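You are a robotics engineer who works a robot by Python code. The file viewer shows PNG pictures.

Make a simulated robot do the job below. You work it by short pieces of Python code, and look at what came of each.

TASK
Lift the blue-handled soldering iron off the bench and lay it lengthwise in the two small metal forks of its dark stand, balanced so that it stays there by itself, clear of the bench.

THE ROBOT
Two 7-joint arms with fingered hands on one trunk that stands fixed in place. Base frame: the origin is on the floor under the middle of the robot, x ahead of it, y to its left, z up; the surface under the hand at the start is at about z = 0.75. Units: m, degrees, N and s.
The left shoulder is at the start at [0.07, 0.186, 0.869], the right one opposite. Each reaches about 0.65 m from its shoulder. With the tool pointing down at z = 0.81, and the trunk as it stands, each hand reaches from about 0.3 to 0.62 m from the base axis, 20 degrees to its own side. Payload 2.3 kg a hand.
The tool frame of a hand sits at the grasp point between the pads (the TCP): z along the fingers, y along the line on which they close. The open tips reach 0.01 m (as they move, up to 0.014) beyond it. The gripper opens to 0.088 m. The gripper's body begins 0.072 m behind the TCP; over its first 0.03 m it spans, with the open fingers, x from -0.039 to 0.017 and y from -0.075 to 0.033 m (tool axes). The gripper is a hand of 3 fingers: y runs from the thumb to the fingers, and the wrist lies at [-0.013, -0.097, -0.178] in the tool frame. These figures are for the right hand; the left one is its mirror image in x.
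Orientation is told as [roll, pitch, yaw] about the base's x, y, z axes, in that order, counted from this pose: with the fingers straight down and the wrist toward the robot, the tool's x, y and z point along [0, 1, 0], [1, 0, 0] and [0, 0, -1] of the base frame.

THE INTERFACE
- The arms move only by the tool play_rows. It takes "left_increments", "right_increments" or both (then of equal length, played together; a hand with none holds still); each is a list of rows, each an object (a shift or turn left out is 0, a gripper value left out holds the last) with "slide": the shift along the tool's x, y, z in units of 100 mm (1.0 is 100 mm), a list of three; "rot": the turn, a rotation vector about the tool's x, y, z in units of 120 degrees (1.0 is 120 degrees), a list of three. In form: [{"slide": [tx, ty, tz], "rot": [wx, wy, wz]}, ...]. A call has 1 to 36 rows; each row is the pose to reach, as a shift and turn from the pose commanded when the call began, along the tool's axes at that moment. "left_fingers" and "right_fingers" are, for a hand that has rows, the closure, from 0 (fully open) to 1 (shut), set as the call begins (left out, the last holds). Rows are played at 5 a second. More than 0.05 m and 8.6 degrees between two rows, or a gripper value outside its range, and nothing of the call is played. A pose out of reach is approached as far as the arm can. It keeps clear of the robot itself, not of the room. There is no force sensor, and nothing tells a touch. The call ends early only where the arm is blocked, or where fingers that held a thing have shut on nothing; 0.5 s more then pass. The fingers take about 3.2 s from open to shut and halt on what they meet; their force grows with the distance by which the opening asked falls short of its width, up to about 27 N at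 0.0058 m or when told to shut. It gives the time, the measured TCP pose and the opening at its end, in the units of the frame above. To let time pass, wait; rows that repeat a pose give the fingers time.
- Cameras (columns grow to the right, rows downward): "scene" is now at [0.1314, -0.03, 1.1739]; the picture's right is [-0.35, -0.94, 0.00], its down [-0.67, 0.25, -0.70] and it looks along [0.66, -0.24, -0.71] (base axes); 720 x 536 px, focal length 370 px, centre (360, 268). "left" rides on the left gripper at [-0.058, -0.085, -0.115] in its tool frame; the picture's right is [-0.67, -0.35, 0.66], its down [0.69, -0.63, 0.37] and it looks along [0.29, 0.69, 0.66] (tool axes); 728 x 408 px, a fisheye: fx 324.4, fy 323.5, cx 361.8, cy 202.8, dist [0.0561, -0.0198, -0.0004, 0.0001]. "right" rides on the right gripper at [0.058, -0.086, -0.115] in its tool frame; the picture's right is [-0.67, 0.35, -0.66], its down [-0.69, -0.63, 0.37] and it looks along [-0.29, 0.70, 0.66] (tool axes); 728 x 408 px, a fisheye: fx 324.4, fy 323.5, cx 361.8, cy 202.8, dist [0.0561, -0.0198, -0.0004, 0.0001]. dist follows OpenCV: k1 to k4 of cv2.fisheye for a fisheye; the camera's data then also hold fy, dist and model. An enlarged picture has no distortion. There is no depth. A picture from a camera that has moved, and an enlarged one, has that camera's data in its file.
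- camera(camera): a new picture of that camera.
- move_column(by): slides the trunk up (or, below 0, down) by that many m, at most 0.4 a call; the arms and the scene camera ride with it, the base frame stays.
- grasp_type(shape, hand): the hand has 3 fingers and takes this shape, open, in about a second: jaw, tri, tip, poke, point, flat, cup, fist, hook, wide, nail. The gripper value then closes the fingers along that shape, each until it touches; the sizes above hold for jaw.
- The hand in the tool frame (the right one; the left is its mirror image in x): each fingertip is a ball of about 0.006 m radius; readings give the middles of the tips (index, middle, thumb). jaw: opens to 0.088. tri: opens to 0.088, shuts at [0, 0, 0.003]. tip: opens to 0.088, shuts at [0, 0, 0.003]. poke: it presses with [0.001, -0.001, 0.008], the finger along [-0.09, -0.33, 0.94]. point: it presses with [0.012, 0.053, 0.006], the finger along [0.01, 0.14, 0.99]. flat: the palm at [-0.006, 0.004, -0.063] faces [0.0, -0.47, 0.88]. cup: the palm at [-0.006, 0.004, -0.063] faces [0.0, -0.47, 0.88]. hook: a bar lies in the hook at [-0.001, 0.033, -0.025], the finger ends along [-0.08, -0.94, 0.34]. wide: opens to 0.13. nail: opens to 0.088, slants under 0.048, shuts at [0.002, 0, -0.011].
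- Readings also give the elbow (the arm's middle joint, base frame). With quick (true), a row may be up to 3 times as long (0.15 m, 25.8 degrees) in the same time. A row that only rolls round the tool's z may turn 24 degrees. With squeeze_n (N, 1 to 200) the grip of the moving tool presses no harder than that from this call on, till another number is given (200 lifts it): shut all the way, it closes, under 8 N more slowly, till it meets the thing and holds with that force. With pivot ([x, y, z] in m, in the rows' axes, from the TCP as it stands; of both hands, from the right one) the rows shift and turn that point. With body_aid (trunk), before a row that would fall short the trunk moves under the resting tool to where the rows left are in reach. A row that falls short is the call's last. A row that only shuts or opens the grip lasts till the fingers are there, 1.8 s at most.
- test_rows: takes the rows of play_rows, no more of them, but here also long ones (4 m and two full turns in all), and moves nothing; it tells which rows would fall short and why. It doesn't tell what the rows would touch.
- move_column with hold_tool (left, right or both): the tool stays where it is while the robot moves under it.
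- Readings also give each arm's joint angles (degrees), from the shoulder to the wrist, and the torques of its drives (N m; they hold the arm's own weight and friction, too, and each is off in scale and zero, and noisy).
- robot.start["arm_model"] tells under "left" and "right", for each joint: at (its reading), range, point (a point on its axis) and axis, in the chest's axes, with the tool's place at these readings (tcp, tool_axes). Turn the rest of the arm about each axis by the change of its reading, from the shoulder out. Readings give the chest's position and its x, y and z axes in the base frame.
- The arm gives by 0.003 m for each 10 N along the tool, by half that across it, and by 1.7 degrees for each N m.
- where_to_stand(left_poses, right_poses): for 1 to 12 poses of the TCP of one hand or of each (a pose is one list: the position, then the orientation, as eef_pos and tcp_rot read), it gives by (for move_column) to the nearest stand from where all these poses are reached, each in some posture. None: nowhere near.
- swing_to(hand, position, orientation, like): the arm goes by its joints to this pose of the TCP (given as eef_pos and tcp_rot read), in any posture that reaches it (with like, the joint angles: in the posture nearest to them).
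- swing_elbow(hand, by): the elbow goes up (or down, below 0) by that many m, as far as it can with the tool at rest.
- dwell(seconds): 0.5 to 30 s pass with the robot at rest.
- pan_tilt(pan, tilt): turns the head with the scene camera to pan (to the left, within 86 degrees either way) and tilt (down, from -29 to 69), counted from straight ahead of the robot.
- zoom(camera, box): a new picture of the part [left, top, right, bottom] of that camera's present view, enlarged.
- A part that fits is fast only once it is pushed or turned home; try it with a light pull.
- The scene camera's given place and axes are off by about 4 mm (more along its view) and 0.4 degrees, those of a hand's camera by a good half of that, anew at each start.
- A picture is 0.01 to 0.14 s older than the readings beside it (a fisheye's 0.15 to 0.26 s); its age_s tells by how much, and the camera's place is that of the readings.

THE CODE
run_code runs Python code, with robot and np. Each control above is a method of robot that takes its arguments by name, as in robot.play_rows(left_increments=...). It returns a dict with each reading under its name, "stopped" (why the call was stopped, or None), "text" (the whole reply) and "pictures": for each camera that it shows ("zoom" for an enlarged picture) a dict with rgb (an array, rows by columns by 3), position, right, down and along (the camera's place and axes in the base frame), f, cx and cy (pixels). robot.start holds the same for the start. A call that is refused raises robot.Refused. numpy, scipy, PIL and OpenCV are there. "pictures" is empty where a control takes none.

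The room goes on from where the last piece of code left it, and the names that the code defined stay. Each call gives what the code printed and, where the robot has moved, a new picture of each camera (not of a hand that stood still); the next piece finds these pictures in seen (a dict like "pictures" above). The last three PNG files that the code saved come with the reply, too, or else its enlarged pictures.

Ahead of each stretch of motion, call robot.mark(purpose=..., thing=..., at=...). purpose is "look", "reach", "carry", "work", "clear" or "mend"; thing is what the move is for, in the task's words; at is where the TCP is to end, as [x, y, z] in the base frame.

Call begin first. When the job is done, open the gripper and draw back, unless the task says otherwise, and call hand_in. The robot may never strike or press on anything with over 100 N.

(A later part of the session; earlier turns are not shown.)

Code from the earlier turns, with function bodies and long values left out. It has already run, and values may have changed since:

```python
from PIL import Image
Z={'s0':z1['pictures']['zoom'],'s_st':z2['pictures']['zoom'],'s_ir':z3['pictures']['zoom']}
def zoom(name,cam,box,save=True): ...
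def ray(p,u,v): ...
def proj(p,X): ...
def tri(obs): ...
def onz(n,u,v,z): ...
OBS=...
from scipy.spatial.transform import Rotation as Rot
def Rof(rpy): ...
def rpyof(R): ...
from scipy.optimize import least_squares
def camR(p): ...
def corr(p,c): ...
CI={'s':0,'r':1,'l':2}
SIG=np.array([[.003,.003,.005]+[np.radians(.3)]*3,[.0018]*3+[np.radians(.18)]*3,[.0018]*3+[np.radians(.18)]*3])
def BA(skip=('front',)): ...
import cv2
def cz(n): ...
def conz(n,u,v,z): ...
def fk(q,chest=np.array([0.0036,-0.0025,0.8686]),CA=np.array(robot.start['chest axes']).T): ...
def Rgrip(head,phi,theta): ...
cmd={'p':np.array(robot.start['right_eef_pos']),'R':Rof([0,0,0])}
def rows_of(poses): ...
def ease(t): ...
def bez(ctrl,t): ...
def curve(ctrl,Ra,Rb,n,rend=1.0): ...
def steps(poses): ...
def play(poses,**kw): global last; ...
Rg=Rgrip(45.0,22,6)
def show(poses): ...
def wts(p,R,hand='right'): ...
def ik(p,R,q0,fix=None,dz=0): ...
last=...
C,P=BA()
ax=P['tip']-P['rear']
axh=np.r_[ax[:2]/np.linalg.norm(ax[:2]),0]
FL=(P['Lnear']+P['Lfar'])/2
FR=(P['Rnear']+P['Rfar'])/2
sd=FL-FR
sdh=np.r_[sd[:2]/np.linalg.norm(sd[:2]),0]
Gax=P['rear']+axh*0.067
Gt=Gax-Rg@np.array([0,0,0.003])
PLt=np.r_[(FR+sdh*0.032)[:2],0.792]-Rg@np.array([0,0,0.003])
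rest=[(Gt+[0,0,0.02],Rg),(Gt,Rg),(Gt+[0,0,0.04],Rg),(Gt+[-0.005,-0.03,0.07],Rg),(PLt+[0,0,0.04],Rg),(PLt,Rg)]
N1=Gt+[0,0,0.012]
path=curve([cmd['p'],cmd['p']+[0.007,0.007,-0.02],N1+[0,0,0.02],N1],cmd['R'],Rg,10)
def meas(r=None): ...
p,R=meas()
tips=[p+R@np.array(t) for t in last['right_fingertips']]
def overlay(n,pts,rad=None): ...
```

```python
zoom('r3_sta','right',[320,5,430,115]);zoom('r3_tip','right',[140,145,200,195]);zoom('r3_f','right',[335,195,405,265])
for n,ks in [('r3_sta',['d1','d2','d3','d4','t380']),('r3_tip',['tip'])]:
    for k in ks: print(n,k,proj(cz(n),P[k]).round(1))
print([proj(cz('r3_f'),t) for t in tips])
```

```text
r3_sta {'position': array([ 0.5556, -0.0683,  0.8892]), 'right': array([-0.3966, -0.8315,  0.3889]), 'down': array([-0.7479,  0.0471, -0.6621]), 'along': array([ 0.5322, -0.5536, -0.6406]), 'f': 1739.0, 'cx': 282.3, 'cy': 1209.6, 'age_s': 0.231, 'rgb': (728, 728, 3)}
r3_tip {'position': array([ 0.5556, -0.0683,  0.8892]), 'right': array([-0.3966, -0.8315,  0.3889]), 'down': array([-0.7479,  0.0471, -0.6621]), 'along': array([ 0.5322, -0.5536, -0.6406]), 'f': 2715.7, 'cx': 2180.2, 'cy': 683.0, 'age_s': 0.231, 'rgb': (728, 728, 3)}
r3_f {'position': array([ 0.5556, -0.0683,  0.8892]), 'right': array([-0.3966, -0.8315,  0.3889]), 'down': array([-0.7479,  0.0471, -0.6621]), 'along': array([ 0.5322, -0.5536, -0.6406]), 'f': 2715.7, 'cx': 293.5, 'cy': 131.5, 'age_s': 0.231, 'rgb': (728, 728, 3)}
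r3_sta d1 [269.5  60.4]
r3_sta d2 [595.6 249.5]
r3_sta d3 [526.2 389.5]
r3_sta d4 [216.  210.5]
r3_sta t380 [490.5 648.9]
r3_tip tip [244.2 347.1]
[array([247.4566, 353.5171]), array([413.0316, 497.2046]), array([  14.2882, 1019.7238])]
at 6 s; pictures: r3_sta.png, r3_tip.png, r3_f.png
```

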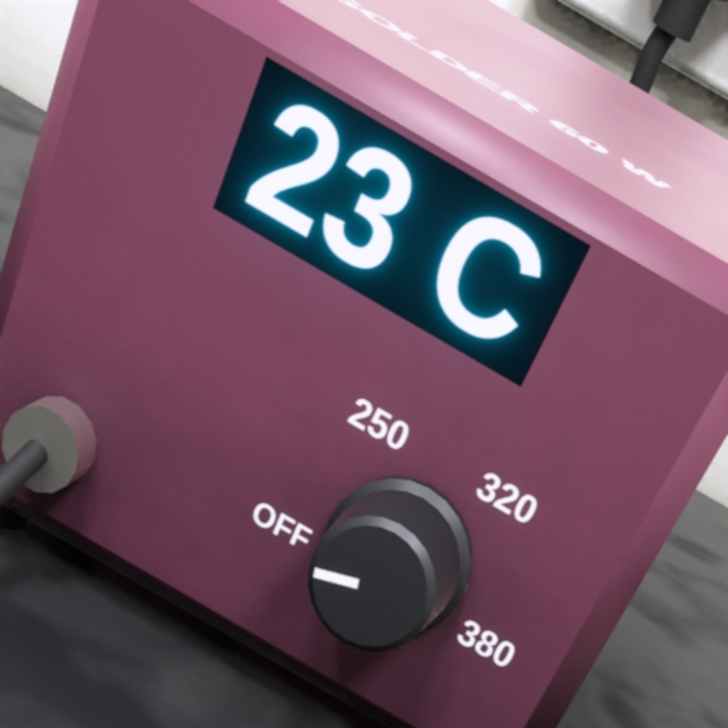

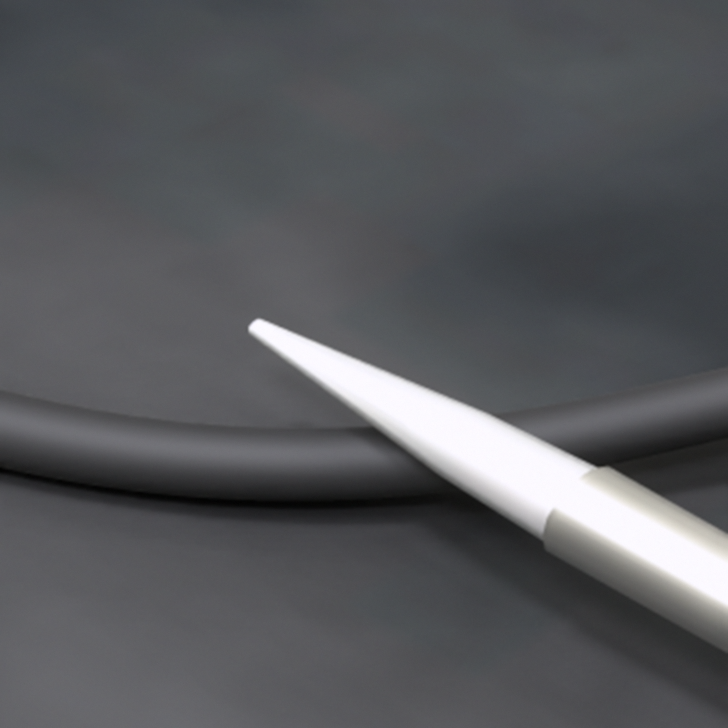

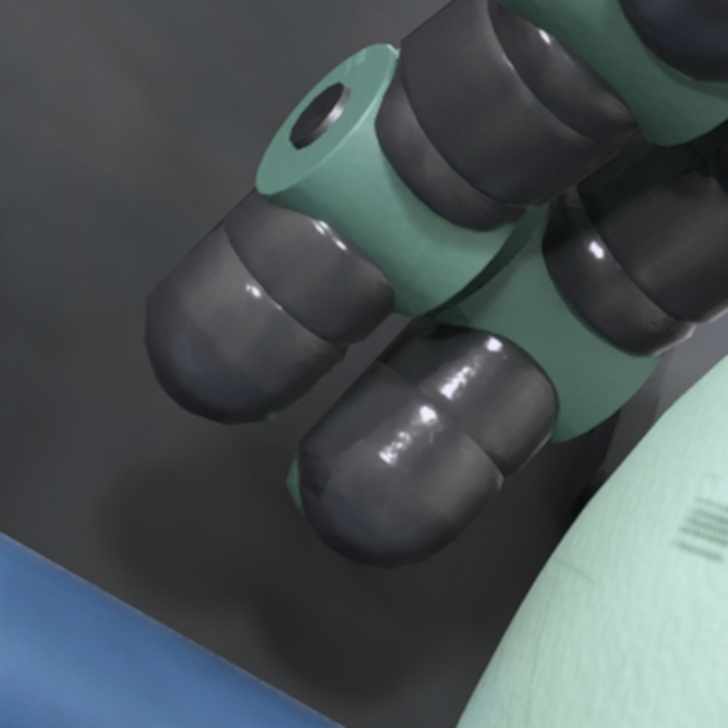

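```python
for k,n,uv in [('tip','r3_tip',(253,325)),('rear','r3_ir',(675,471)),('d1','r3_sta',(267,57)),('d2','r3_sta',(590,246)),('d3','r3_sta',(521,386)),('d4','r3_sta',(213,207)),('t380','r3_sta',(486,644))]:
    OBS[k][n]=uv
KN=[('r3_f',tips[0],(239,329),8.),('r3_f',tips[1],(392,474),8.)]
def grp(n): return n.split('_')[0]
def BA2(skip=('front',)):
    keys=[k for k in OBS if k not in skip]
    X0=np.array([P[k] if k in P else tri(OBS[k])[0] for k in keys])
    names=sorted({n for k in keys for n in OBS[k]});gs=sorted({grp(n) for n in names});ng=len(gs)
    SG=np.array([.0004]*3+[np.radians(.08)]*3)
    def res(x):
        C=x[:18].reshape(3,6);E=x[18:18+6*ng].reshape(-1,6);X=x[18+6*ng:].reshape(-1,3);r=list((C/SIG).ravel())+list((E/SG).ravel())
        Q={n:corr(Z[n],C[CI[n[0]]]+E[gs.index(grp(n))]) for n in names}
        D=dict(zip(keys,X))
        for k in keys:
            for n,uv in OBS[k].items(): r+=list((proj(Q[n],D[k])-uv)/(2.5 if k=='rear' or n=='r3_tip' else 1.0))
            if k in('f1','f2','f3'): r.append(D[k][2]/.002)
        for n,Xk,uv,s in KN: r+=list((proj(corr(Z[n],C[1]),Xk)-uv)/s)
        for a,b in [('pcb1','pcb2'),('pcb1','pcb3'),('pcb1','pcb4'),('Lnear','Lfar'),('Rnear','Rfar'),('LbaseNR','RbaseNR'),('d1','d2'),('d3','d4')]:
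            r.append((D[a][2]-D[b][2])/.0003)
        return np.array(r)
    s=least_squares(res,np.r_[np.zeros(18+6*ng),X0.ravel()],x_scale=1e-3)
    sd=np.sqrt(np.diag(np.linalg.inv(s.jac.T@s.jac)))
    C=s.x[:18].reshape(3,6);print('rms',np.sqrt(np.mean(s.fun**2)));print(C[:,:3]*1000,np.degrees(C[:,3:]))
    D=dict(zip(keys,s.x[18+6*ng:].reshape(-1,3)))
    for k,e in list(zip(keys,sd[18+6*ng:].reshape(-1,3)))[:13]: print(k,D[k],(e*1000).round(1))
    return C,D
C,P=BA2()
ax=P['tip']-P['rear'];axh=np.r_[ax[:2]/np.linalg.norm(ax[:2]),0]
FL=(P['Lnear']+P['Lfar'])/2;FR=(P['Rnear']+P['Rfar'])/2;sd=FL-FR;sdh=np.r_[sd[:2]/np.linalg.norm(sd[:2]),0]
Gax=P['rear']+axh*0.067;print(Gax,Gax-Rg@np.array([0,0,0.003]),np.linalg.norm(ax))
```

```text
rms 0.48843552787960187
[[ 2.4557  3.1239 -6.222 ]
 [-0.854   1.4305 -0.0188]
 [ 0.6788  0.2044 -0.7481]] [[ 0.2893  0.0838  0.287 ]
 [-0.0014 -0.0549 -0.033 ]
 [-0.1076  0.0105  0.0628]]
tip [ 0.7    -0.0624  0.7554] [1.2 0.8 1.3]
rear [ 0.5701 -0.1932  0.7556] [0.8 0.8 1.1]
Lnear [ 0.6234 -0.2254  0.8016] [0.8 0.7 1. ]
Lfar [ 0.6447 -0.247   0.8018] [0.7 0.7 1. ]
Rnear [ 0.5708 -0.278   0.7965] [0.7 0.7 1. ]
Rfar [ 0.5922 -0.2995  0.7966] [0.8 0.7 1. ]
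LbaseNR [ 0.6204 -0.2269  0.7561] [0.8 0.7 1. ]
RbaseNR [ 0.568  -0.2795  0.7561] [0.7 0.7 1. ]
LbaseFR [ 0.6443 -0.2499  0.755 ] [1.1 0.7 1.2]
RbaseFR [ 0.5913 -0.3026  0.7558] [1.  0.8 1.2]
plateNR [ 0.5475 -0.2792  0.7468] [0.7 0.7 1. ]
Lnotch_farR [ 0.6351 -0.2412  0.7872] [1.  0.7 1.2]
Rnotch_farR [ 0.5855 -0.2967  0.7821] [1.  0.7 1.2]
[ 0.6173 -0.1456  0.7556] [ 0.6163 -0.1462  0.7584] 0.18432080588865096
at 6 s; pictures: none, as the robot has not moved
```

```python
Gc=cmd['p']+[-0.0003,-0.0005,-0.0105]
robot.mark(purpose='reach',thing='blue-handled soldering iron',at=list(map(float,Gc)))
play(curve([cmd['p'],Gc],cmd['R'],Rg,3))
play([(Gc,Rg)],right_fingers=1.0,squeeze_n=12)
zoom('r4','right',[140,130,470,380]);zoom('s4','scene',[260,190,380,275])
```

```text
stopped None | aim [ 0.6162 -0.1457  0.7605] [ 22.  -6. -45.]
time: 7.1
right_eef_pos: [0.6165, -0.1447, 0.7619]
right_tcp_rot: [22.2, -6.0, -45.0]
right_width: 0.0331
right_shape: jaw
right_fingertips: [[0.0055, 0.0215, 0.0033], [-0.0093, 0.0224, 0.003], [0.0001, -0.0218, 0.0014]]
right_joint angles: [118.3, 4.2, 31.1, 53.6, -78.6, -44.1, 101.9]
right_joint torques: [5.28, -0.16, 0.84, -1.54, -0.01, -0.02, -0.08]
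right_elbow: [0.2794, -0.1905, 0.9611]
right joints allow a turn about the tool's z of: [10.0, -40.0]
trunk travel left (down, up): [-0.427, 0.413]
chest position: [0.0046, -0.0006, 0.869]
chest axes: [[1.0, -0.0001, -0.0043], [0.0001, 1.0, 0.0004], [0.0043, -0.0004, 1.0]]
head pan, tilt: [-20.3, 45.3]
stopped None | aim [ 0.6162 -0.1457  0.7605] [ 22.  -6. -45.]
time: 9.0
right_eef_pos: [0.6167, -0.1445, 0.7617]
right_tcp_rot: [22.2, -5.9, -44.9]
right_width: 0.013
right_shape: jaw
right_fingertips: [[0.0049, 0.0102, 0.003], [-0.0092, 0.0112, 0.0032], [0.0005, -0.0118, 0.0021]]
right_joint angles: [117.9, 4.2, 31.5, 52.9, -78.1, -44.5, 100.9]
right_joint torques: [4.77, -0.07, 0.71, -1.26, 0.16, -0.06, -0.08]
right_elbow: [0.2843, -0.1916, 0.9554]
right joints allow a turn about the tool's z of: [10.0, -40.0]
trunk travel left (down, up): [-0.427, 0.413]
chest position: [0.0046, -0.0005, 0.8689]
chest axes: [[1.0, 0.0001, -0.0043], [-0.0001, 1.0, 0.0003], [0.0043, -0.0003, 1.0]]
head pan, tilt: [-20.3, 45.3]
r4 {'position': array([ 0.5553, -0.0686,  0.8813]), 'right': array([-0.395 , -0.8323,  0.3889]), 'down': array([-0.7512,  0.0489, -0.6583]), 'along': array([ 0.5289, -0.5521, -0.6445]), 'f': 574.4, 'cx': 510.5, 'cy': 235.6, 'age_s': 0.225, 'rgb': (728, 728, 3)}
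s4 {'position': array([ 0.132 , -0.0287,  1.1739]), 'right': array([-0.3465, -0.9381,  0.0012]), 'down': array([-0.67  ,  0.2466, -0.7002]), 'along': array([ 0.6565, -0.2434, -0.714 ]), 'f': 2217.6, 'cx': 600.0, 'cy': 481.0, 'age_s': 0.032, 'rgb': (536, 720, 3)}
at 9 s; pictures: scene, right, r4.png, s4.png
```

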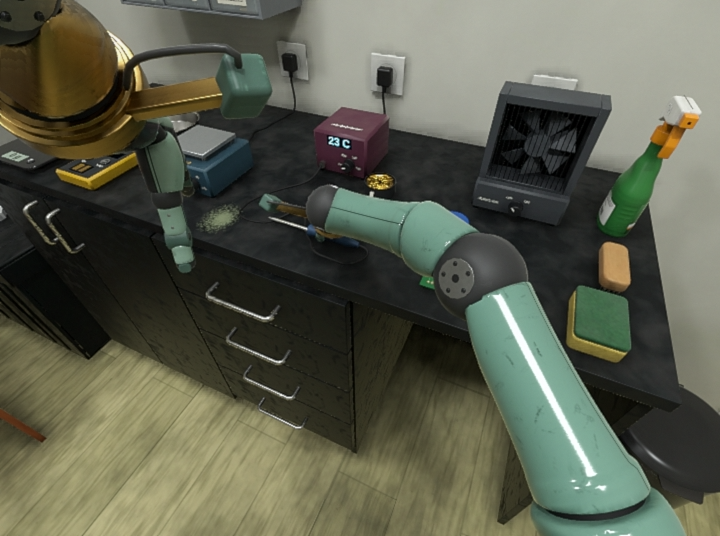

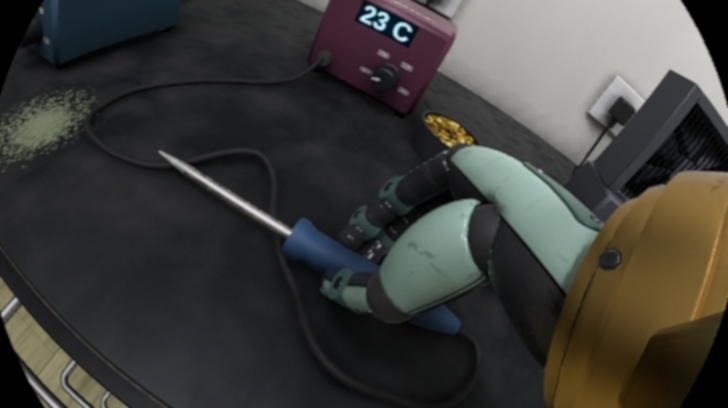

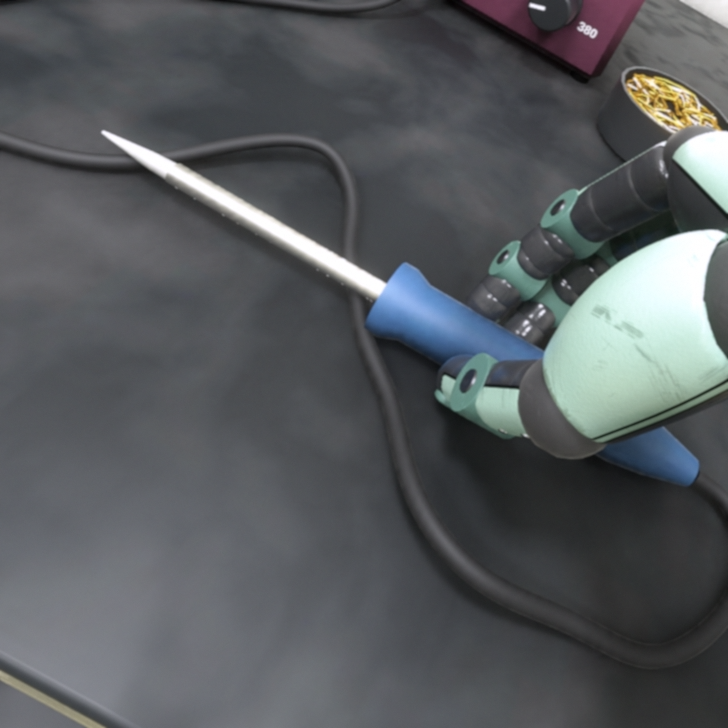

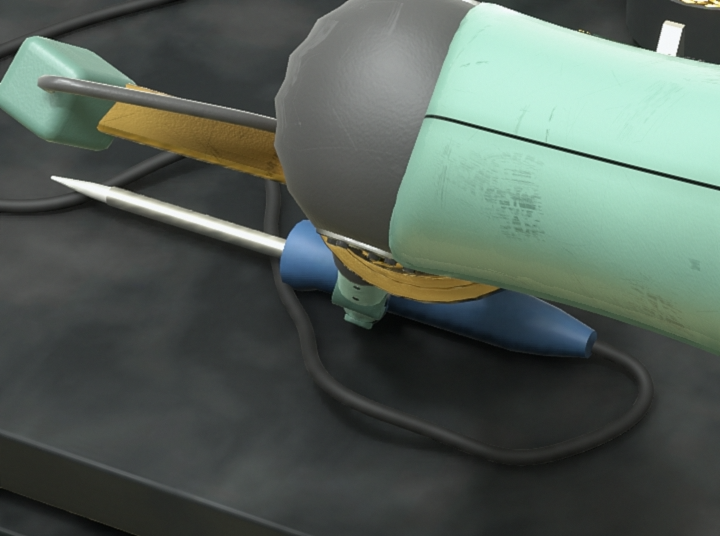

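```python
PLt=np.r_[(FR+sdh*0.032)[:2],0.792]-Rg@np.array([0,0,0.003])
robot.mark(purpose='carry',thing='blue-handled soldering iron',at=list(map(float,PLt)))
L1=Gc+[0,0,0.05]-axh*0.012
play(curve([cmd['p'],Gc+[0,0,0.03],L1],cmd['R'],Rg,7))
zoom('r5','right',[140,130,470,380]);zoom('s5','scene',[260,170,400,275])
```

```text
stopped None | aim [ 0.6078 -0.1542  0.8105] [ 22.  -6. -45.]
time: 10.8
right_eef_pos: [0.6092, -0.1548, 0.8101]
right_tcp_rot: [22.1, -5.7, -45.0]
right_width: 0.0113
right_shape: jaw
right_fingertips: [[0.0056, 0.01, 0.003], [-0.0092, 0.0112, 0.0032], [0.0005, -0.0118, 0.0021]]
right_joint angles: [123.9, 7.7, 36.3, 54.0, -76.7, -50.2, 94.7]
right_joint torques: [6.82, -0.13, 0.95, -2.12, -0.51, 0.21, 0.09]
right_elbow: [0.2702, -0.2049, 0.9796]
right joints allow a turn about the tool's z of: [10.0, -50.0]
trunk travel left (down, up): [-0.427, 0.413]
chest position: [0.0043, -0.0007, 0.8696]
chest axes: [[1.0, 0.0, -0.0056], [0.0, 1.0, 0.0009], [0.0056, -0.0009, 1.0]]
head pan, tilt: [-20.3, 45.3]
r5 {'position': array([ 0.5485, -0.0781,  0.9285]), 'right': array([-0.3935, -0.8339,  0.387 ]), 'down': array([-0.7524,  0.0502, -0.6568]), 'along': array([ 0.5282, -0.5497, -0.6471]), 'f': 574.4, 'cx': 510.5, 'cy': 235.6, 'age_s': 0.239, 'rgb': (728, 728, 3)}
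s5 {'position': array([ 0.1334, -0.0294,  1.1739]), 'right': array([-0.3466, -0.938 ,  0.0011]), 'down': array([-0.6709,  0.247 , -0.6992]), 'along': array([ 0.6556, -0.2431, -0.7149]), 'f': 1886.7, 'cx': 513.1, 'cy': 500.3, 'age_s': 0.012, 'rgb': (536, 720, 3)}
at 11 s; pictures: scene, right, r5.png, s5.png
```

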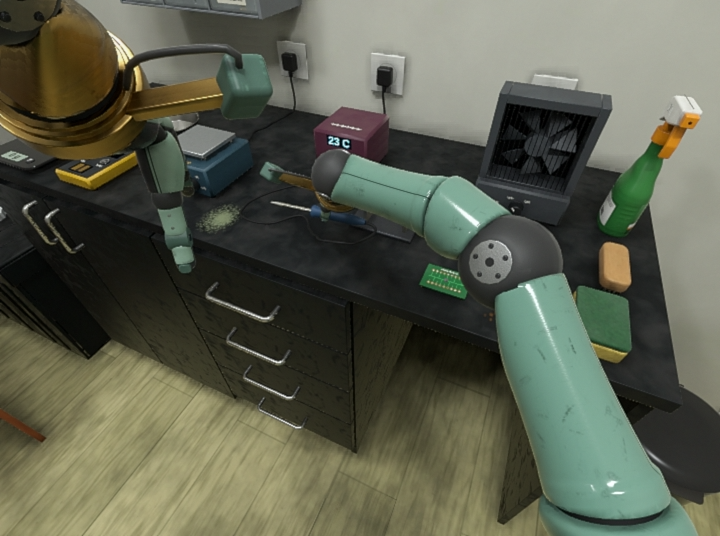

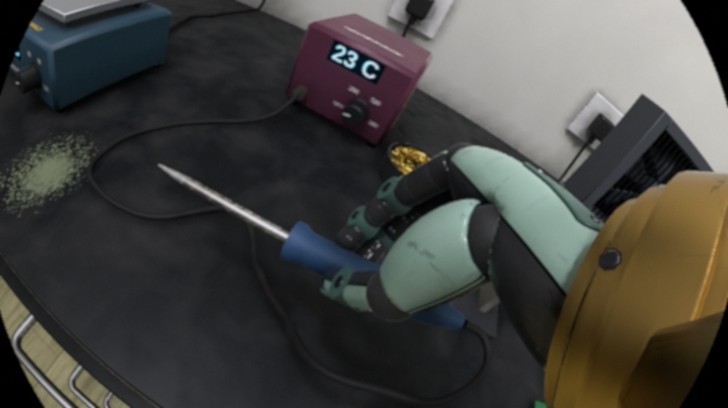

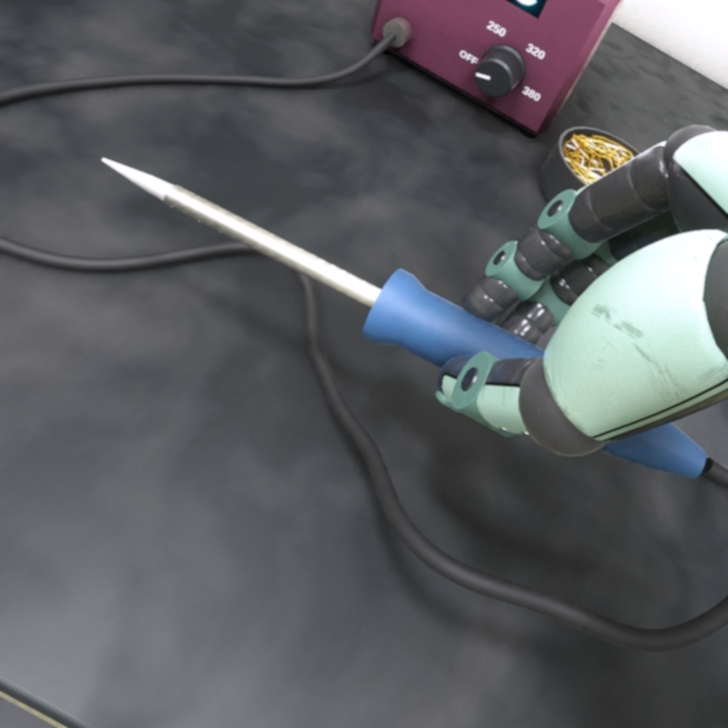

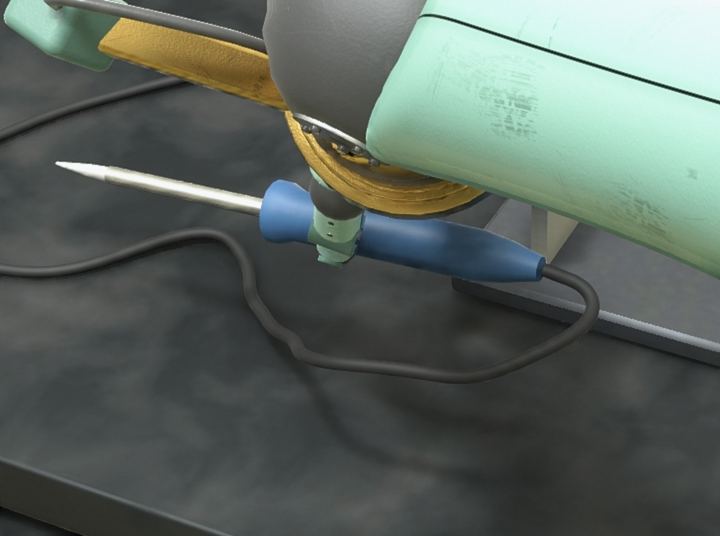

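```python
zoom('l5','left',[425,35,585,125])
def ctri(obs):
    A_=np.zeros((3,3));b=np.zeros(3);Rr=[]
    for n,(u,v) in obs.items():
        o,d=ray(cz(n),u,v);M=np.eye(3)-np.outer(d,d);A_+=M;b+=M@o;Rr.append((o,M))
    X=np.linalg.solve(A_,b)
    return X,[round(float(np.linalg.norm(M@(X-o)))*1000,1) for o,M in Rr]
for o1,o2 in [({'r4':(102,132),'s4':(52,178)},{'r4':(694,477),'s4':(592,344)}),({'r5':(102,159),'s5':(56,163)},{'r5':(702,467),'s5':(541,269)})]:
    t,e1=ctri(o1);r,e2=ctri(o2);d=t-r
    print(t,e1,r,e2,np.linalg.norm(d),np.degrees(np.arctan2(d[1],d[0])),np.degrees(np.arcsin(d[2]/np.linalg.norm(d))))
print(proj(cz('l5'),t),proj(cz('l5'),r))
```

```text
l5 {'position': array([ 0.3175, -0.0359,  1.107 ]), 'right': array([-0.3483, -0.6697, -0.6559]), 'down': array([-0.6311,  0.6849, -0.3642]), 'along': array([ 0.6931,  0.2871, -0.6612]), 'f': 1062.2, 'cx': -212.8, 'cy': 849.6, 'age_s': 0.229, 'rgb': (728, 728, 3)}
[ 0.7126 -0.0627  0.7454] [0.4, 0.4] [ 0.5681 -0.1919  0.7554] [0.4, 0.4] 0.19411534260256452 41.78959673828233 -2.9531180058960884
[ 0.6994 -0.0713  0.7875] [0.4, 0.4] [ 0.5622 -0.2018  0.8058] [0.5, 0.5] 0.19018624631249886 43.56992070464637 -5.52110471926449
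[ 13.5118 507.6191] [522.072  323.0251]
at 11 s; pictures: l5.png
```

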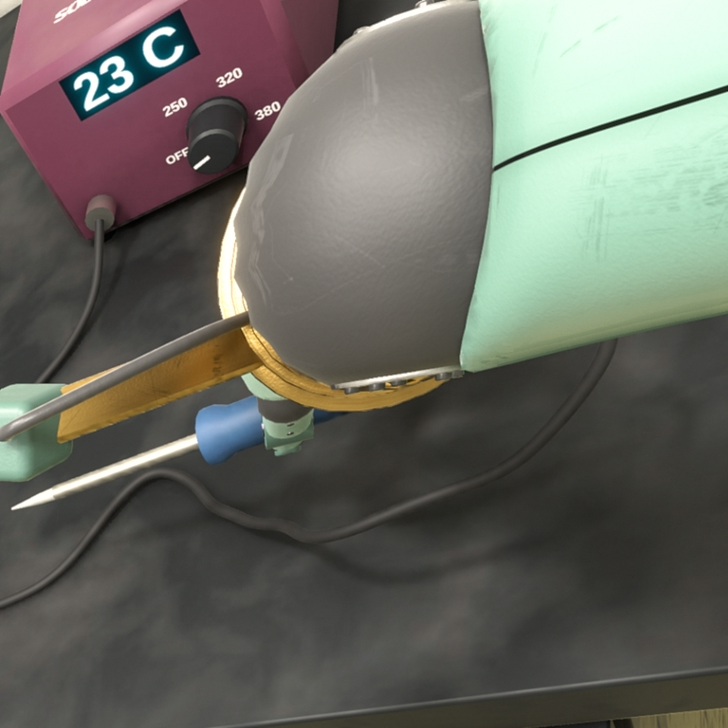

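```python
def dirof(h,e): 
    h,e=np.radians([h,e]);return np.array([np.cos(h)*np.cos(e),np.sin(h)*np.cos(e),np.sin(e)])
def fit_iron(obs,x0):
    def f(x):
        d=dirof(x[3],x[4]);r=[]
        for n,s,uv in obs:
            o,v=ray(cz(n),*uv);X=x[:3]+d*(s-.067);r+=list(np.cross(v,X-o)*1000)
        return r
    s=least_squares(f,x0,x_scale=[.001]*3+[1,1]);print('fit',s.x,'res',np.abs(s.fun).max().round(2),'sd/0.5mm',(0.5*np.sqrt(np.diag(np.linalg.inv(s.jac.T@s.jac)))));return s.x
LI=.1843
x4=fit_iron([('r4',LI,(102,132)),('s4',LI,(52,178)),('r4',0,(694,477)),('s4',0,(592,344))],[.61,-.15,.76,45,0])
x5=fit_iron([('r5',LI,(102,159)),('s5',LI,(56,163)),('l5',LI,(12,509)),('r5',0,(702,467)),('s5',0,(541,269))],[.61,-.15,.8,45,0])
p,R=meas();print(R.T@(x5[:3]-p),R.T@dirof(*x5[3:]))
overlay('r5',[x5[:3]+dirof(*x5[3:])*(s-.067) for s in (LI,.13,.094,.08,.022,0)],[0,.0028,.01,.008,.008,0])
```

```text
fit [ 0.6159 -0.1448  0.7556 44.5216  0.0824] res 0.91 sd/0.5mm [0.0005 0.0004 0.0005 0.2957 0.3216]
fit [ 0.6093 -0.1541  0.8015 45.3514 -3.756 ] res 1.01 sd/0.5mm [0.0005 0.0004 0.0005 0.2786 0.2863]
[-0.0027 -0.0013  0.0082] [ 0.9002 -0.0126  0.4352]
r5 0 [100.1 162.2]
r5 1 [273.5 250.6]
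r5 2 [390.  309.9]
r5 3 [435.7 333.2]
r5 4 [626.8 430.6]
r5 5 [700.2 468. ]
at 11 s; pictures: r5_o.png
```

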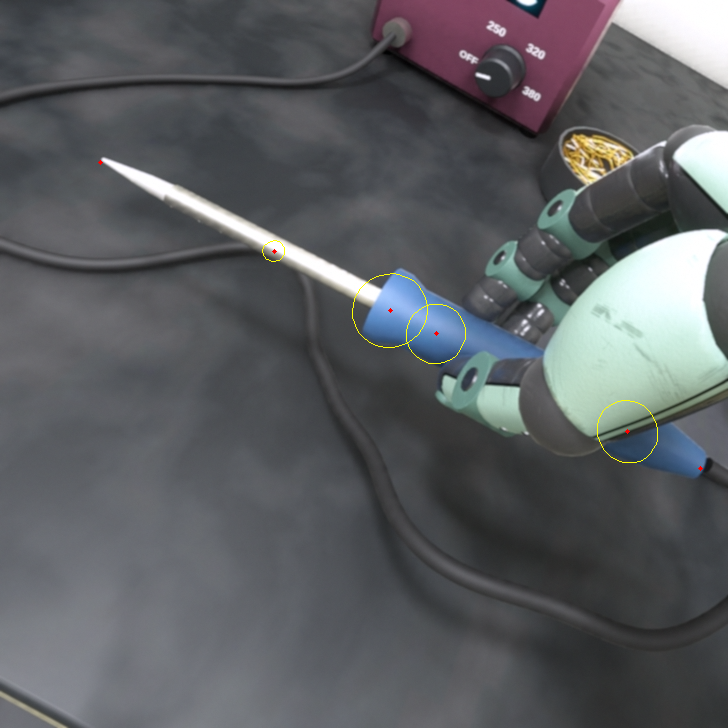

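```python
def tipx(name):
    q=robot.zoom(camera='right',box=[140,140,200,200])['pictures']['zoom'];Z[name]=q
    m=q['rgb'].min(2)>190;v,u=np.nonzero(m);k=u<u.min()+25
    return round(float(u[k].mean()),1),round(float(v[k].mean()),1),q['f']
print(tipx('r5_a'));r=robot.dwell(seconds=0.5);print(tipx('r5_b'),r['time'],r['right_width'],r['right_fingertips'])
zoom('r5_g','right',[290,190,420,320]);
```

```text
(262.5, 329.6, 2715.7)
(262.7, 330.3, 2715.7) 11.3 0.0113 [[0.0056, 0.01, 0.003], [-0.0092, 0.0112, 0.0032], [0.0005, -0.0118, 0.0021]]
r5_g {'position': array([ 0.5485, -0.0778,  0.9285]), 'right': array([-0.3935, -0.8338,  0.3872]), 'down': array([-0.7522,  0.0498, -0.657 ]), 'along': array([ 0.5285, -0.5499, -0.6468]), 'f': 1726.1, 'cx': 402.9, 'cy': 69.3, 'age_s': 0.215, 'rgb': (728, 728, 3)}
at 11 s; pictures: scene, r5_g.png
```

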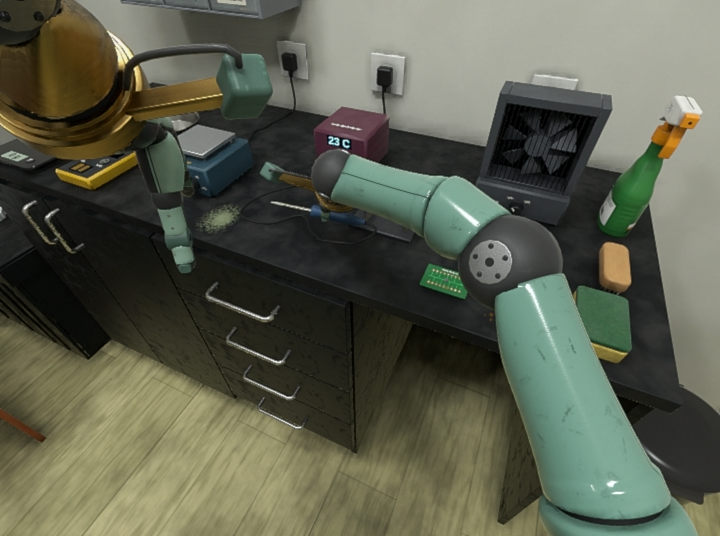

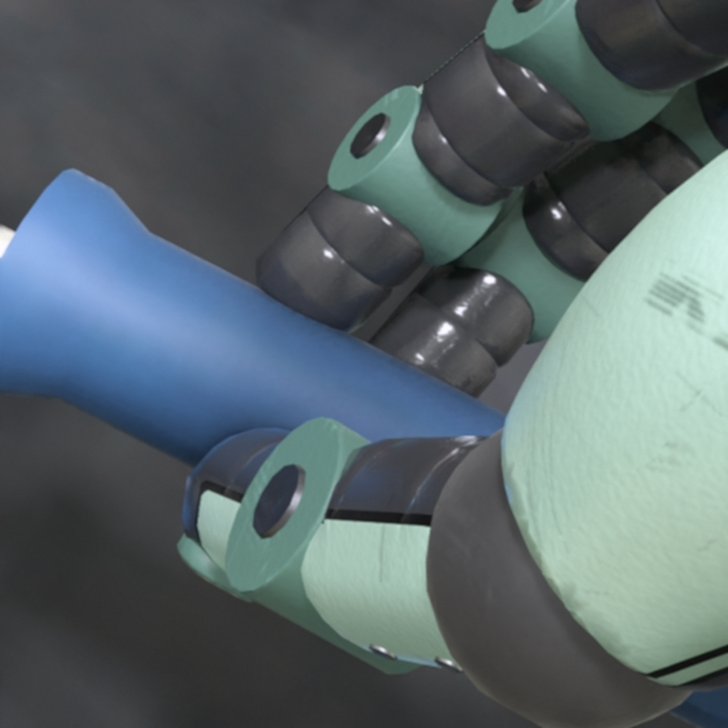

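```python
p,R=meas()
g_t=R.T@(x5[:3]-p);d_t=R.T@dirof(*x5[3:])
def align(R,d_t,want):
    a=R@d_t;v=np.cross(a,want);return Rot.from_rotvec(v/np.linalg.norm(v)*np.arcsin(np.linalg.norm(v))).as_matrix()@R
Rp=align(Rg,d_t,sdh)
seat=np.r_[(FR+sdh*0.030)[:2],0.7901]
H=seat+[0,0,0.024]-Rp@g_t
lat=np.array([sdh[1],-sdh[0],0])
path=curve([cmd['p'],cmd['p']-sdh*0.045+lat*0.005+[0,0,0.02],H-lat*0.035+[0,0,0.02],H],cmd['R'],Rp,14,0.7)
for q,Rq in path:
    X=q+Rq@g_t;print(np.round([(X-FR)@sdh,(X-FR)@lat,X[2]],3))
print(steps(path),rpyof(Rp))
t=robot.test_rows(right_increments=rows_of(path+[(seat-Rp@g_t,Rp)]));print(t['text'])
if 'every row is in reach' in t['text']:
    robot.mark(purpose='carry',thing='blue-handled soldering iron',at=list(map(float,seat-Rp@g_t)))
    play(path)
    zoom('r6','right',[140,130,470,380]);zoom('s6','scene',[305,160,445,265]);zoom('l6','left',[480,0,640,110])
```

```text
[ 0.112 -0.077  0.803]
[ 0.107 -0.076  0.805]
[ 0.099 -0.074  0.809]
[ 0.089 -0.07   0.813]
[ 0.077 -0.065  0.817]
[ 0.066 -0.058  0.82 ]
[ 0.055 -0.05   0.823]
[ 0.046 -0.04   0.824]
[ 0.039 -0.03   0.824]
[ 0.034 -0.021  0.822]
[ 0.032 -0.012  0.82 ]
[ 0.03  -0.006  0.817]
[ 0.03  -0.002  0.815]
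[ 0.03  -0.     0.814]
(np.float64(0.013920408222107874), np.float64(0.5867089161401301)) [ 25.8783  -5.9763 -45.7473]
every row is in reach
right fingertips at the last pose, as now bent (base frame): [[0.613, -0.272, 0.799], [0.605, -0.282, 0.793], [0.595, -0.26, 0.796]]
stopped None | aim [ 0.6021 -0.2686  0.8227] [ 25.9  -6.  -45.7]
time: 15.2
right_eef_pos: [0.602, -0.2697, 0.8228]
right_tcp_rot: [25.7, -5.9, -45.7]
right_width: 0.0113
right_shape: jaw
right_fingertips: [[0.0056, 0.01, 0.003], [-0.0092, 0.0112, 0.0032], [0.0005, -0.0118, 0.0021]]
right_joint angles: [129.6, 26.3, 31.3, 61.1, -76.3, -40.5, 83.7]
right_joint torques: [6.43, -2.26, 1.51, -2.17, -0.18, 0.28, -0.02]
right_elbow: [0.2482, -0.2757, 0.9865]
right joints allow a turn about the tool's z of: [30.0, -40.0]
trunk travel left (down, up): [-0.427, 0.413]
chest position: [0.0043, -0.0002, 0.8701]
chest axes: [[1.0, 0.0, -0.0053], [0.0, 1.0, 0.0016], [0.0053, -0.0016, 1.0]]
head pan, tilt: [-20.3, 45.3]
r6 {'position': array([ 0.5349, -0.1984,  0.9418]), 'right': array([-0.4152, -0.8454,  0.3361]), 'down': array([-0.7219,  0.0814, -0.6872]), 'along': array([ 0.5536, -0.5279, -0.6441]), 'f': 574.4, 'cx': 510.5, 'cy': 235.6, 'age_s': 0.231, 'rgb': (728, 728, 3)}
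s6 {'position': array([ 0.1331, -0.0303,  1.1739]), 'right': array([-0.3465, -0.938 ,  0.0003]), 'down': array([-0.6707,  0.2475, -0.6992]), 'along': array([ 0.6558, -0.2425, -0.7149]), 'f': 1886.7, 'cx': 283.4, 'cy': 551.3, 'age_s': 0.038, 'rgb': (536, 720, 3)}
l6 {'position': array([ 0.3173, -0.0361,  1.107 ]), 'right': array([-0.3482, -0.6695, -0.6561]), 'down': array([-0.6311,  0.685 , -0.3641]), 'along': array([ 0.6932,  0.2873, -0.661 ]), 'f': 774.5, 'cx': -300.4, 'cy': 858.2, 'age_s': 0.221, 'rgb': (728, 728, 3)}
at 15 s; pictures: scene, right, r6.png, s6.png, l6.png
```

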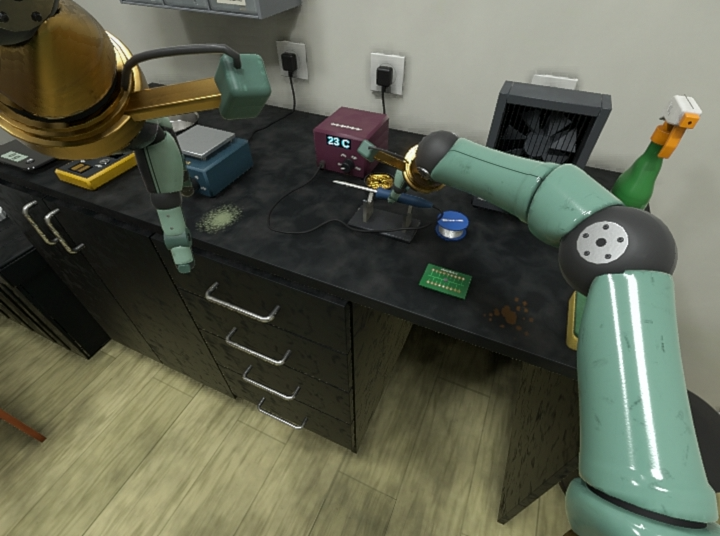

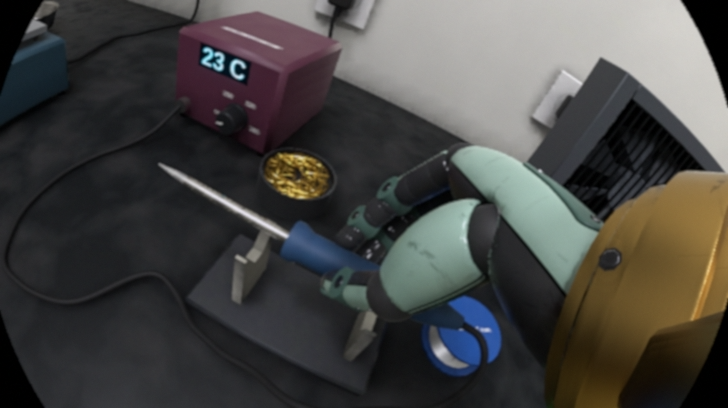

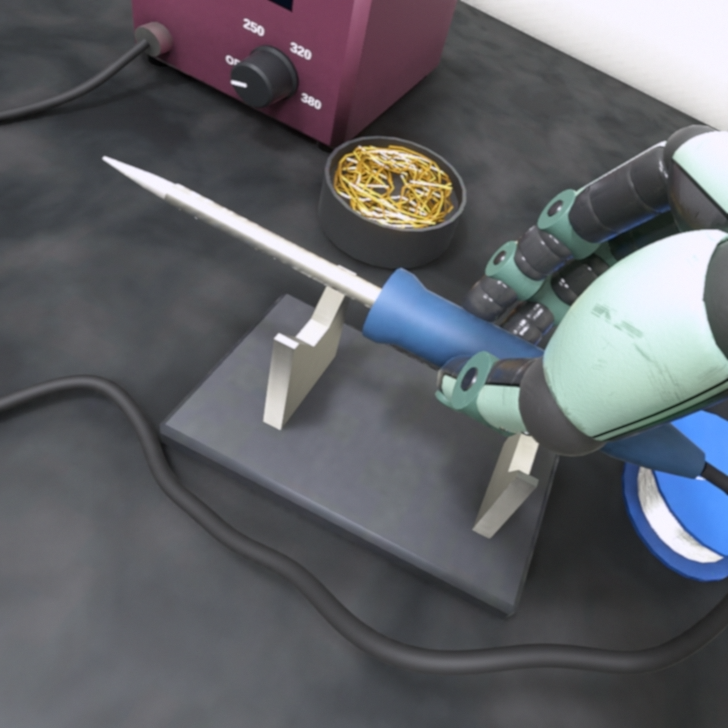

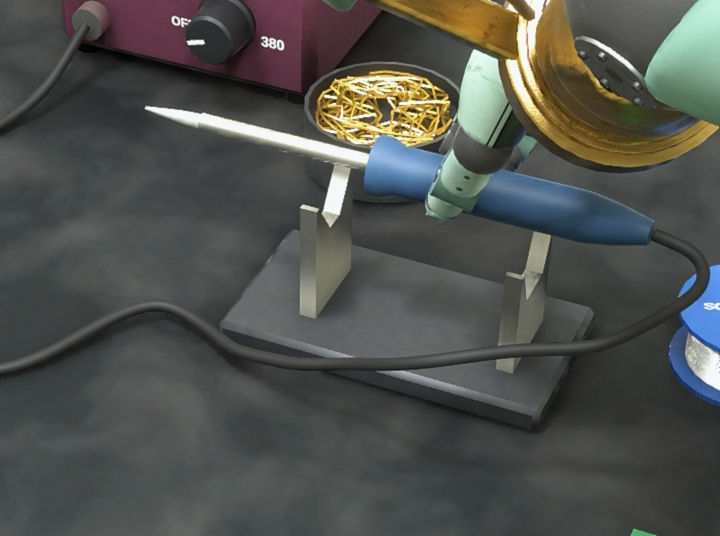

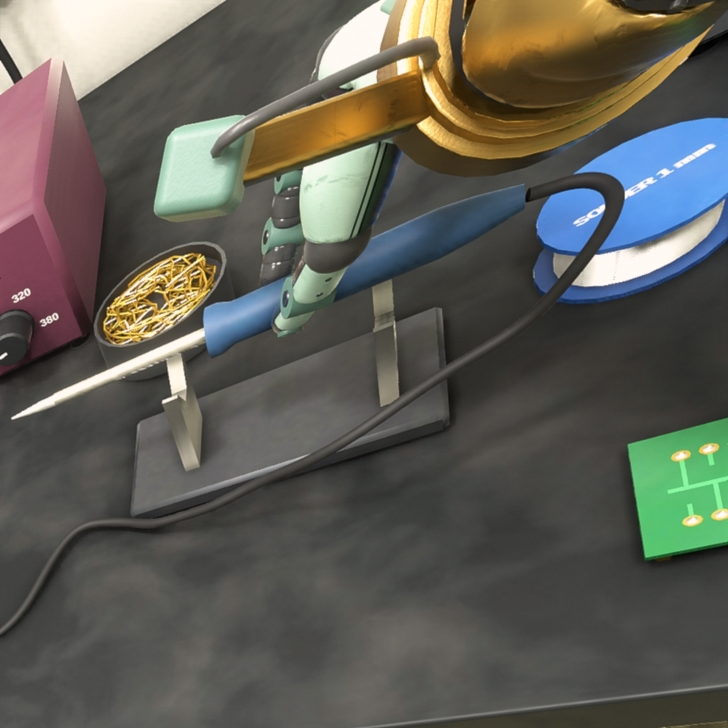

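```python
x6=fit_iron([('r6',LI,(103,158)),('s6',LI,(146,108)),('l6',LI,(12,418)),('r6',0,(701,468)),('s6',0,(651,233)),('l6',0,(526,196))],[.6,-.27,.81,45,0])
for k,o in {'Lnear':{'r6':(286,341),'s6':(309,208),'l6':(171,399)},'Rnear':{'r6':(527,479),'s6':(515,275),'l6':(384,318)},'LbaseNR':{'r6':(281,429),'s6':(315,319),'l6':(199,468)},'RbaseNR':{'r6':(490,538),'s6':(513,374),'l6':(399,402)}}.items():
    X,e=ctri(o);print(k,X,e,((X-P[k])*1000).round(1),[(proj(cz(n),P[k])-uv).round(1) for n,uv in o.items()])
d=dirof(*x6[3:])
for s in (0.037,0.067,0.099,0.111):
    X=x6[:3]+d*(s-.067);print(s,np.round([(X-FR)@sdh,(X-FR)@lat,X[2]],4))
```

```text
fit [ 0.6015 -0.2692  0.8153 44.1719 -0.7667] res 0.84 sd/0.5mm [0.0004 0.0004 0.0005 0.347  0.3135]
Lnear [ 0.6242 -0.2256  0.8015] [0.0, 0.4, 0.4] [ 0.8 -0.2 -0.1] [array([-0.1,  2.2]), array([0.9, 0.1]), array([0.8, 1.5])]
Rnear [ 0.5707 -0.2776  0.7987] [0.7, 1.6, 2.2] [-0.1  0.5  2.2] [array([0.4, 0.4]), array([ 0.6, -0.2]), array([2.2, 9.3])]
LbaseNR [ 0.6223 -0.2272  0.7545] [0.4, 0.3, 0.6] [ 1.9 -0.3 -1.6] [array([-0.1,  2.5]), array([ 0.9, -1. ]), array([ 3.1, -0.3])]
RbaseNR [ 0.5688 -0.2798  0.7553] [0.5, 0.3, 0.7] [ 0.8 -0.3 -0.8] [array([-0.4,  1.5]), array([ 0.1, -0.9]), array([ 3.1, -0.8])]
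0.037 [-0.002  -0.0001  0.8157]
0.067 [0.028  0.0003 0.8153]
0.099 [0.06   0.0007 0.8148]
0.111 [0.072  0.0009 0.8147]
at 15 s; pictures: none, as the robot has not moved
```

```python
S=cmd['p']+sdh*0.0015-lat*0.0002+[0,0,-0.0252]
robot.mark(purpose='carry',thing='blue-handled soldering iron',at=list(map(float,S)))
play(curve([cmd['p'],S],cmd['R'],Rp,7))
print(tipx('r7_a'))
zoom('r7','right',[140,130,470,380]);zoom('s7','scene',[325,170,445,260]);zoom('r7_f','right',[220,185,320,285])
```

```text
stopped None | aim [ 0.6031 -0.2674  0.7975] [ 25.9  -6.  -45.7]
time: 17.1
right_eef_pos: [0.6025, -0.2672, 0.7991]
right_tcp_rot: [25.7, -6.0, -45.7]
right_width: 0.0113
right_shape: jaw
right_fingertips: [[0.0056, 0.01, 0.003], [-0.0092, 0.0112, 0.0032], [0.0005, -0.0118, 0.0021]]
right_joint angles: [127.0, 26.8, 31.3, 63.2, -81.4, -38.0, 89.2]
right_joint torques: [5.44, -1.16, 0.76, -0.88, -0.11, 0.12, 0.02]
right_elbow: [0.2473, -0.2774, 0.9798]
right joints allow a turn about the tool's z of: [30.0, -30.0]
trunk travel left (down, up): [-0.427, 0.413]
chest position: [0.0034, -0.0011, 0.8687]
chest axes: [[1.0, -0.0001, -0.0043], [0.0001, 1.0, 0.0015], [0.0043, -0.0015, 1.0]]
head pan, tilt: [-20.3, 45.3]
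(265.8, 302.2, 2715.7)
r7 {'position': array([ 0.5364, -0.1957,  0.9175]), 'right': array([-0.4143, -0.8457,  0.3363]), 'down': array([-0.7215,  0.0799, -0.6879]), 'along': array([ 0.5549, -0.5277, -0.6432]), 'f': 574.4, 'cx': 510.5, 'cy': 235.6, 'age_s': 0.227, 'rgb': (728, 728, 3)}
s7 {'position': array([ 0.1319, -0.0301,  1.1736]), 'right': array([-0.3467, -0.938 ,  0.0001]), 'down': array([-0.6699,  0.2475, -0.6999]), 'along': array([ 0.6565, -0.2427, -0.7142]), 'f': 2201.2, 'cx': 211.1, 'cy': 583.6, 'age_s': 0.034, 'rgb': (536, 720, 3)}
r7_f {'position': array([ 0.5364, -0.1957,  0.9175]), 'right': array([-0.4143, -0.8457,  0.3363]), 'down': array([-0.7215,  0.0799, -0.6879]), 'along': array([ 0.5549, -0.5277, -0.6432]), 'f': 2130.0, 'cx': 1003.8, 'cy': 134.0, 'age_s': 0.227, 'rgb': (728, 728, 3)}
at 17 s; pictures: scene, right, r7.png, s7.png, r7_f.png
```

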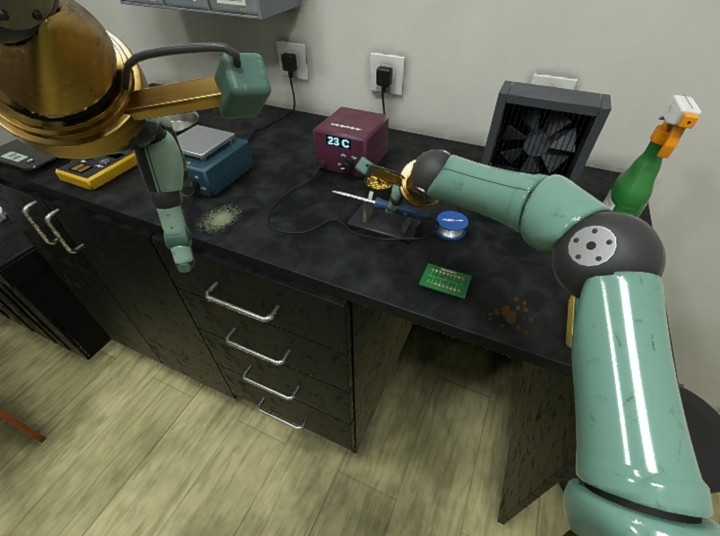

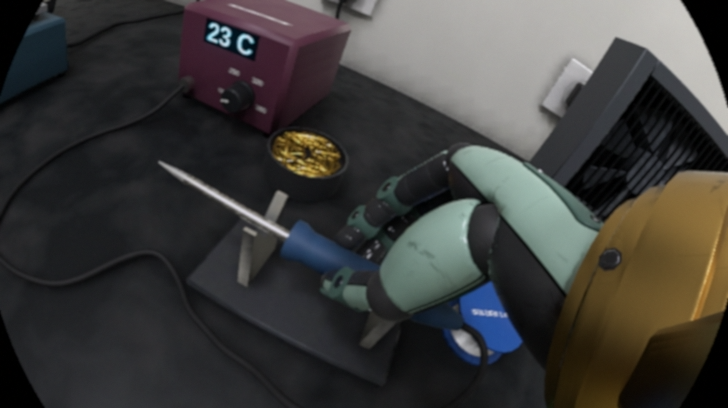

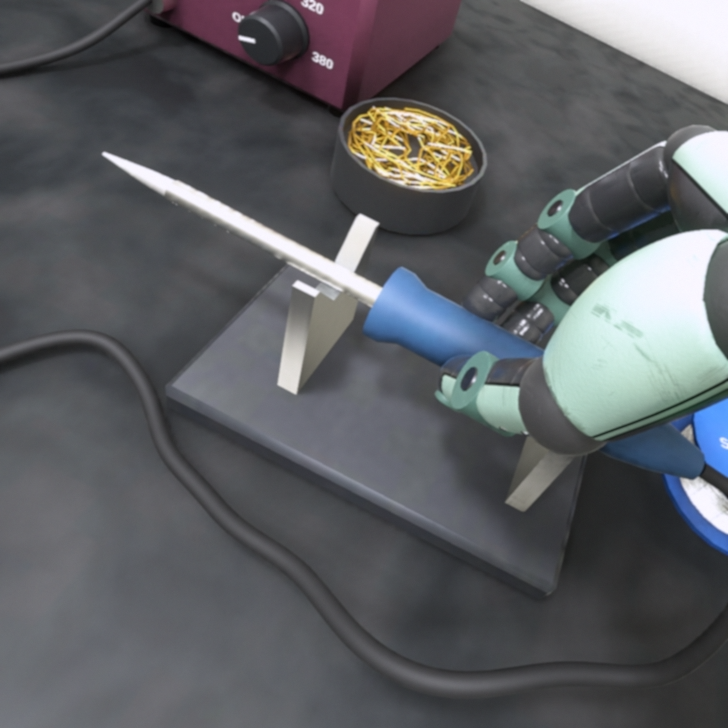

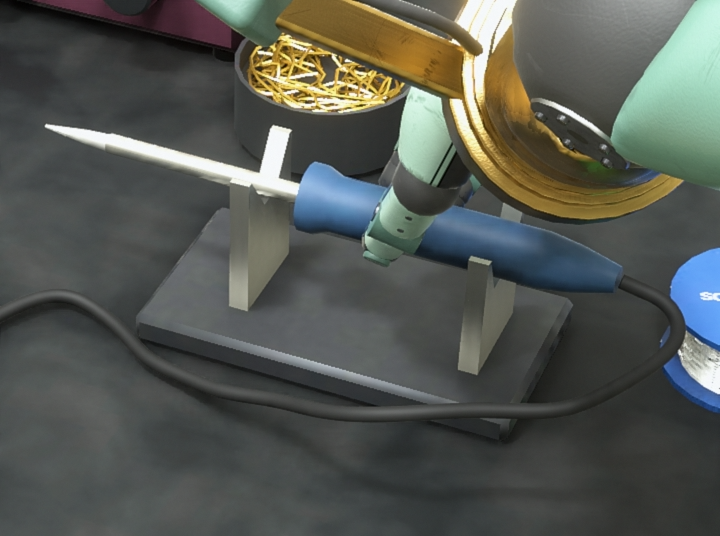

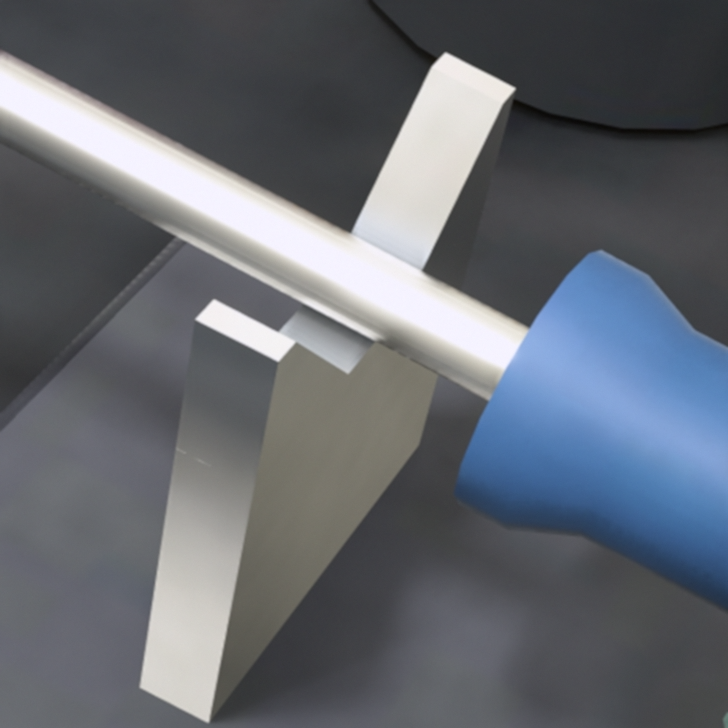

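```python
END=np.array([0.535,-0.275,0.905])
robot.mark(purpose='clear',thing='blue-handled soldering iron',at=list(map(float,END)))
play([(S,Rp)],right_fingers=0.55)
back=curve([cmd['p'],cmd['p']+[-0.004,-0.003,0.055],END],cmd['R'],Rp,9)
print(steps(back),robot.test_rows(right_increments=rows_of(back))['text'])
zoom('r8','right',[140,130,470,380]);zoom('s8','scene',[325,170,445,260]);
```

```text
stopped None | aim [ 0.6031 -0.2674  0.7975] [ 25.9  -6.  -45.7]
time: 18.4
right_eef_pos: [0.6027, -0.2689, 0.7974]
right_tcp_rot: [25.5, -5.9, -45.7]
right_width: 0.0383
right_shape: jaw
right_fingertips: [[0.0061, 0.026, 0.0021], [-0.0082, 0.0246, 0.0032], [0.0004, -0.0265, 0.0025]]
right_joint angles: [127.1, 26.9, 31.2, 63.6, -81.6, -37.9, 89.4]
right_joint torques: [6.21, -1.57, 1.31, -2.05, -0.24, 0.23, 0.02]
right_elbow: [0.2488, -0.2806, 0.9774]
right joints allow a turn about the tool's z of: [30.0, -30.0]
trunk travel left (down, up): [-0.427, 0.413]
chest position: [0.0043, -0.0012, 0.8702]
chest axes: [[1.0, 0.0, -0.0052], [0.0, 1.0, 0.0016], [0.0052, -0.0016, 1.0]]
head pan, tilt: [-20.3, 45.3]
(np.float64(0.021805646942350418), np.float64(2.968922245534568e-15)) every row is in reach
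right fingertips at the last pose, as now bent (base frame): [[0.558, -0.289, 0.908], [0.548, -0.298, 0.901], [0.517, -0.255, 0.899]]
r8 {'position': array([ 0.5361, -0.1962,  0.9172]), 'right': array([-0.4151, -0.8452,  0.3369]), 'down': array([-0.7221,  0.0806, -0.6871]), 'along': array([ 0.5535, -0.5285, -0.6437]), 'f': 574.4, 'cx': 510.5, 'cy': 235.6, 'age_s': 0.241, 'rgb': (728, 728, 3)}
s8 {'position': array([ 0.1329, -0.0302,  1.1734]), 'right': array([-0.3466, -0.938 ,  0.0003]), 'down': array([-0.6706,  0.2475, -0.6993]), 'along': array([ 0.6559, -0.2426, -0.7148]), 'f': 2201.2, 'cx': 211.1, 'cy': 583.6, 'age_s': 0.015, 'rgb': (536, 720, 3)}
at 18 s; pictures: scene, right, r8.png, s8.png
```

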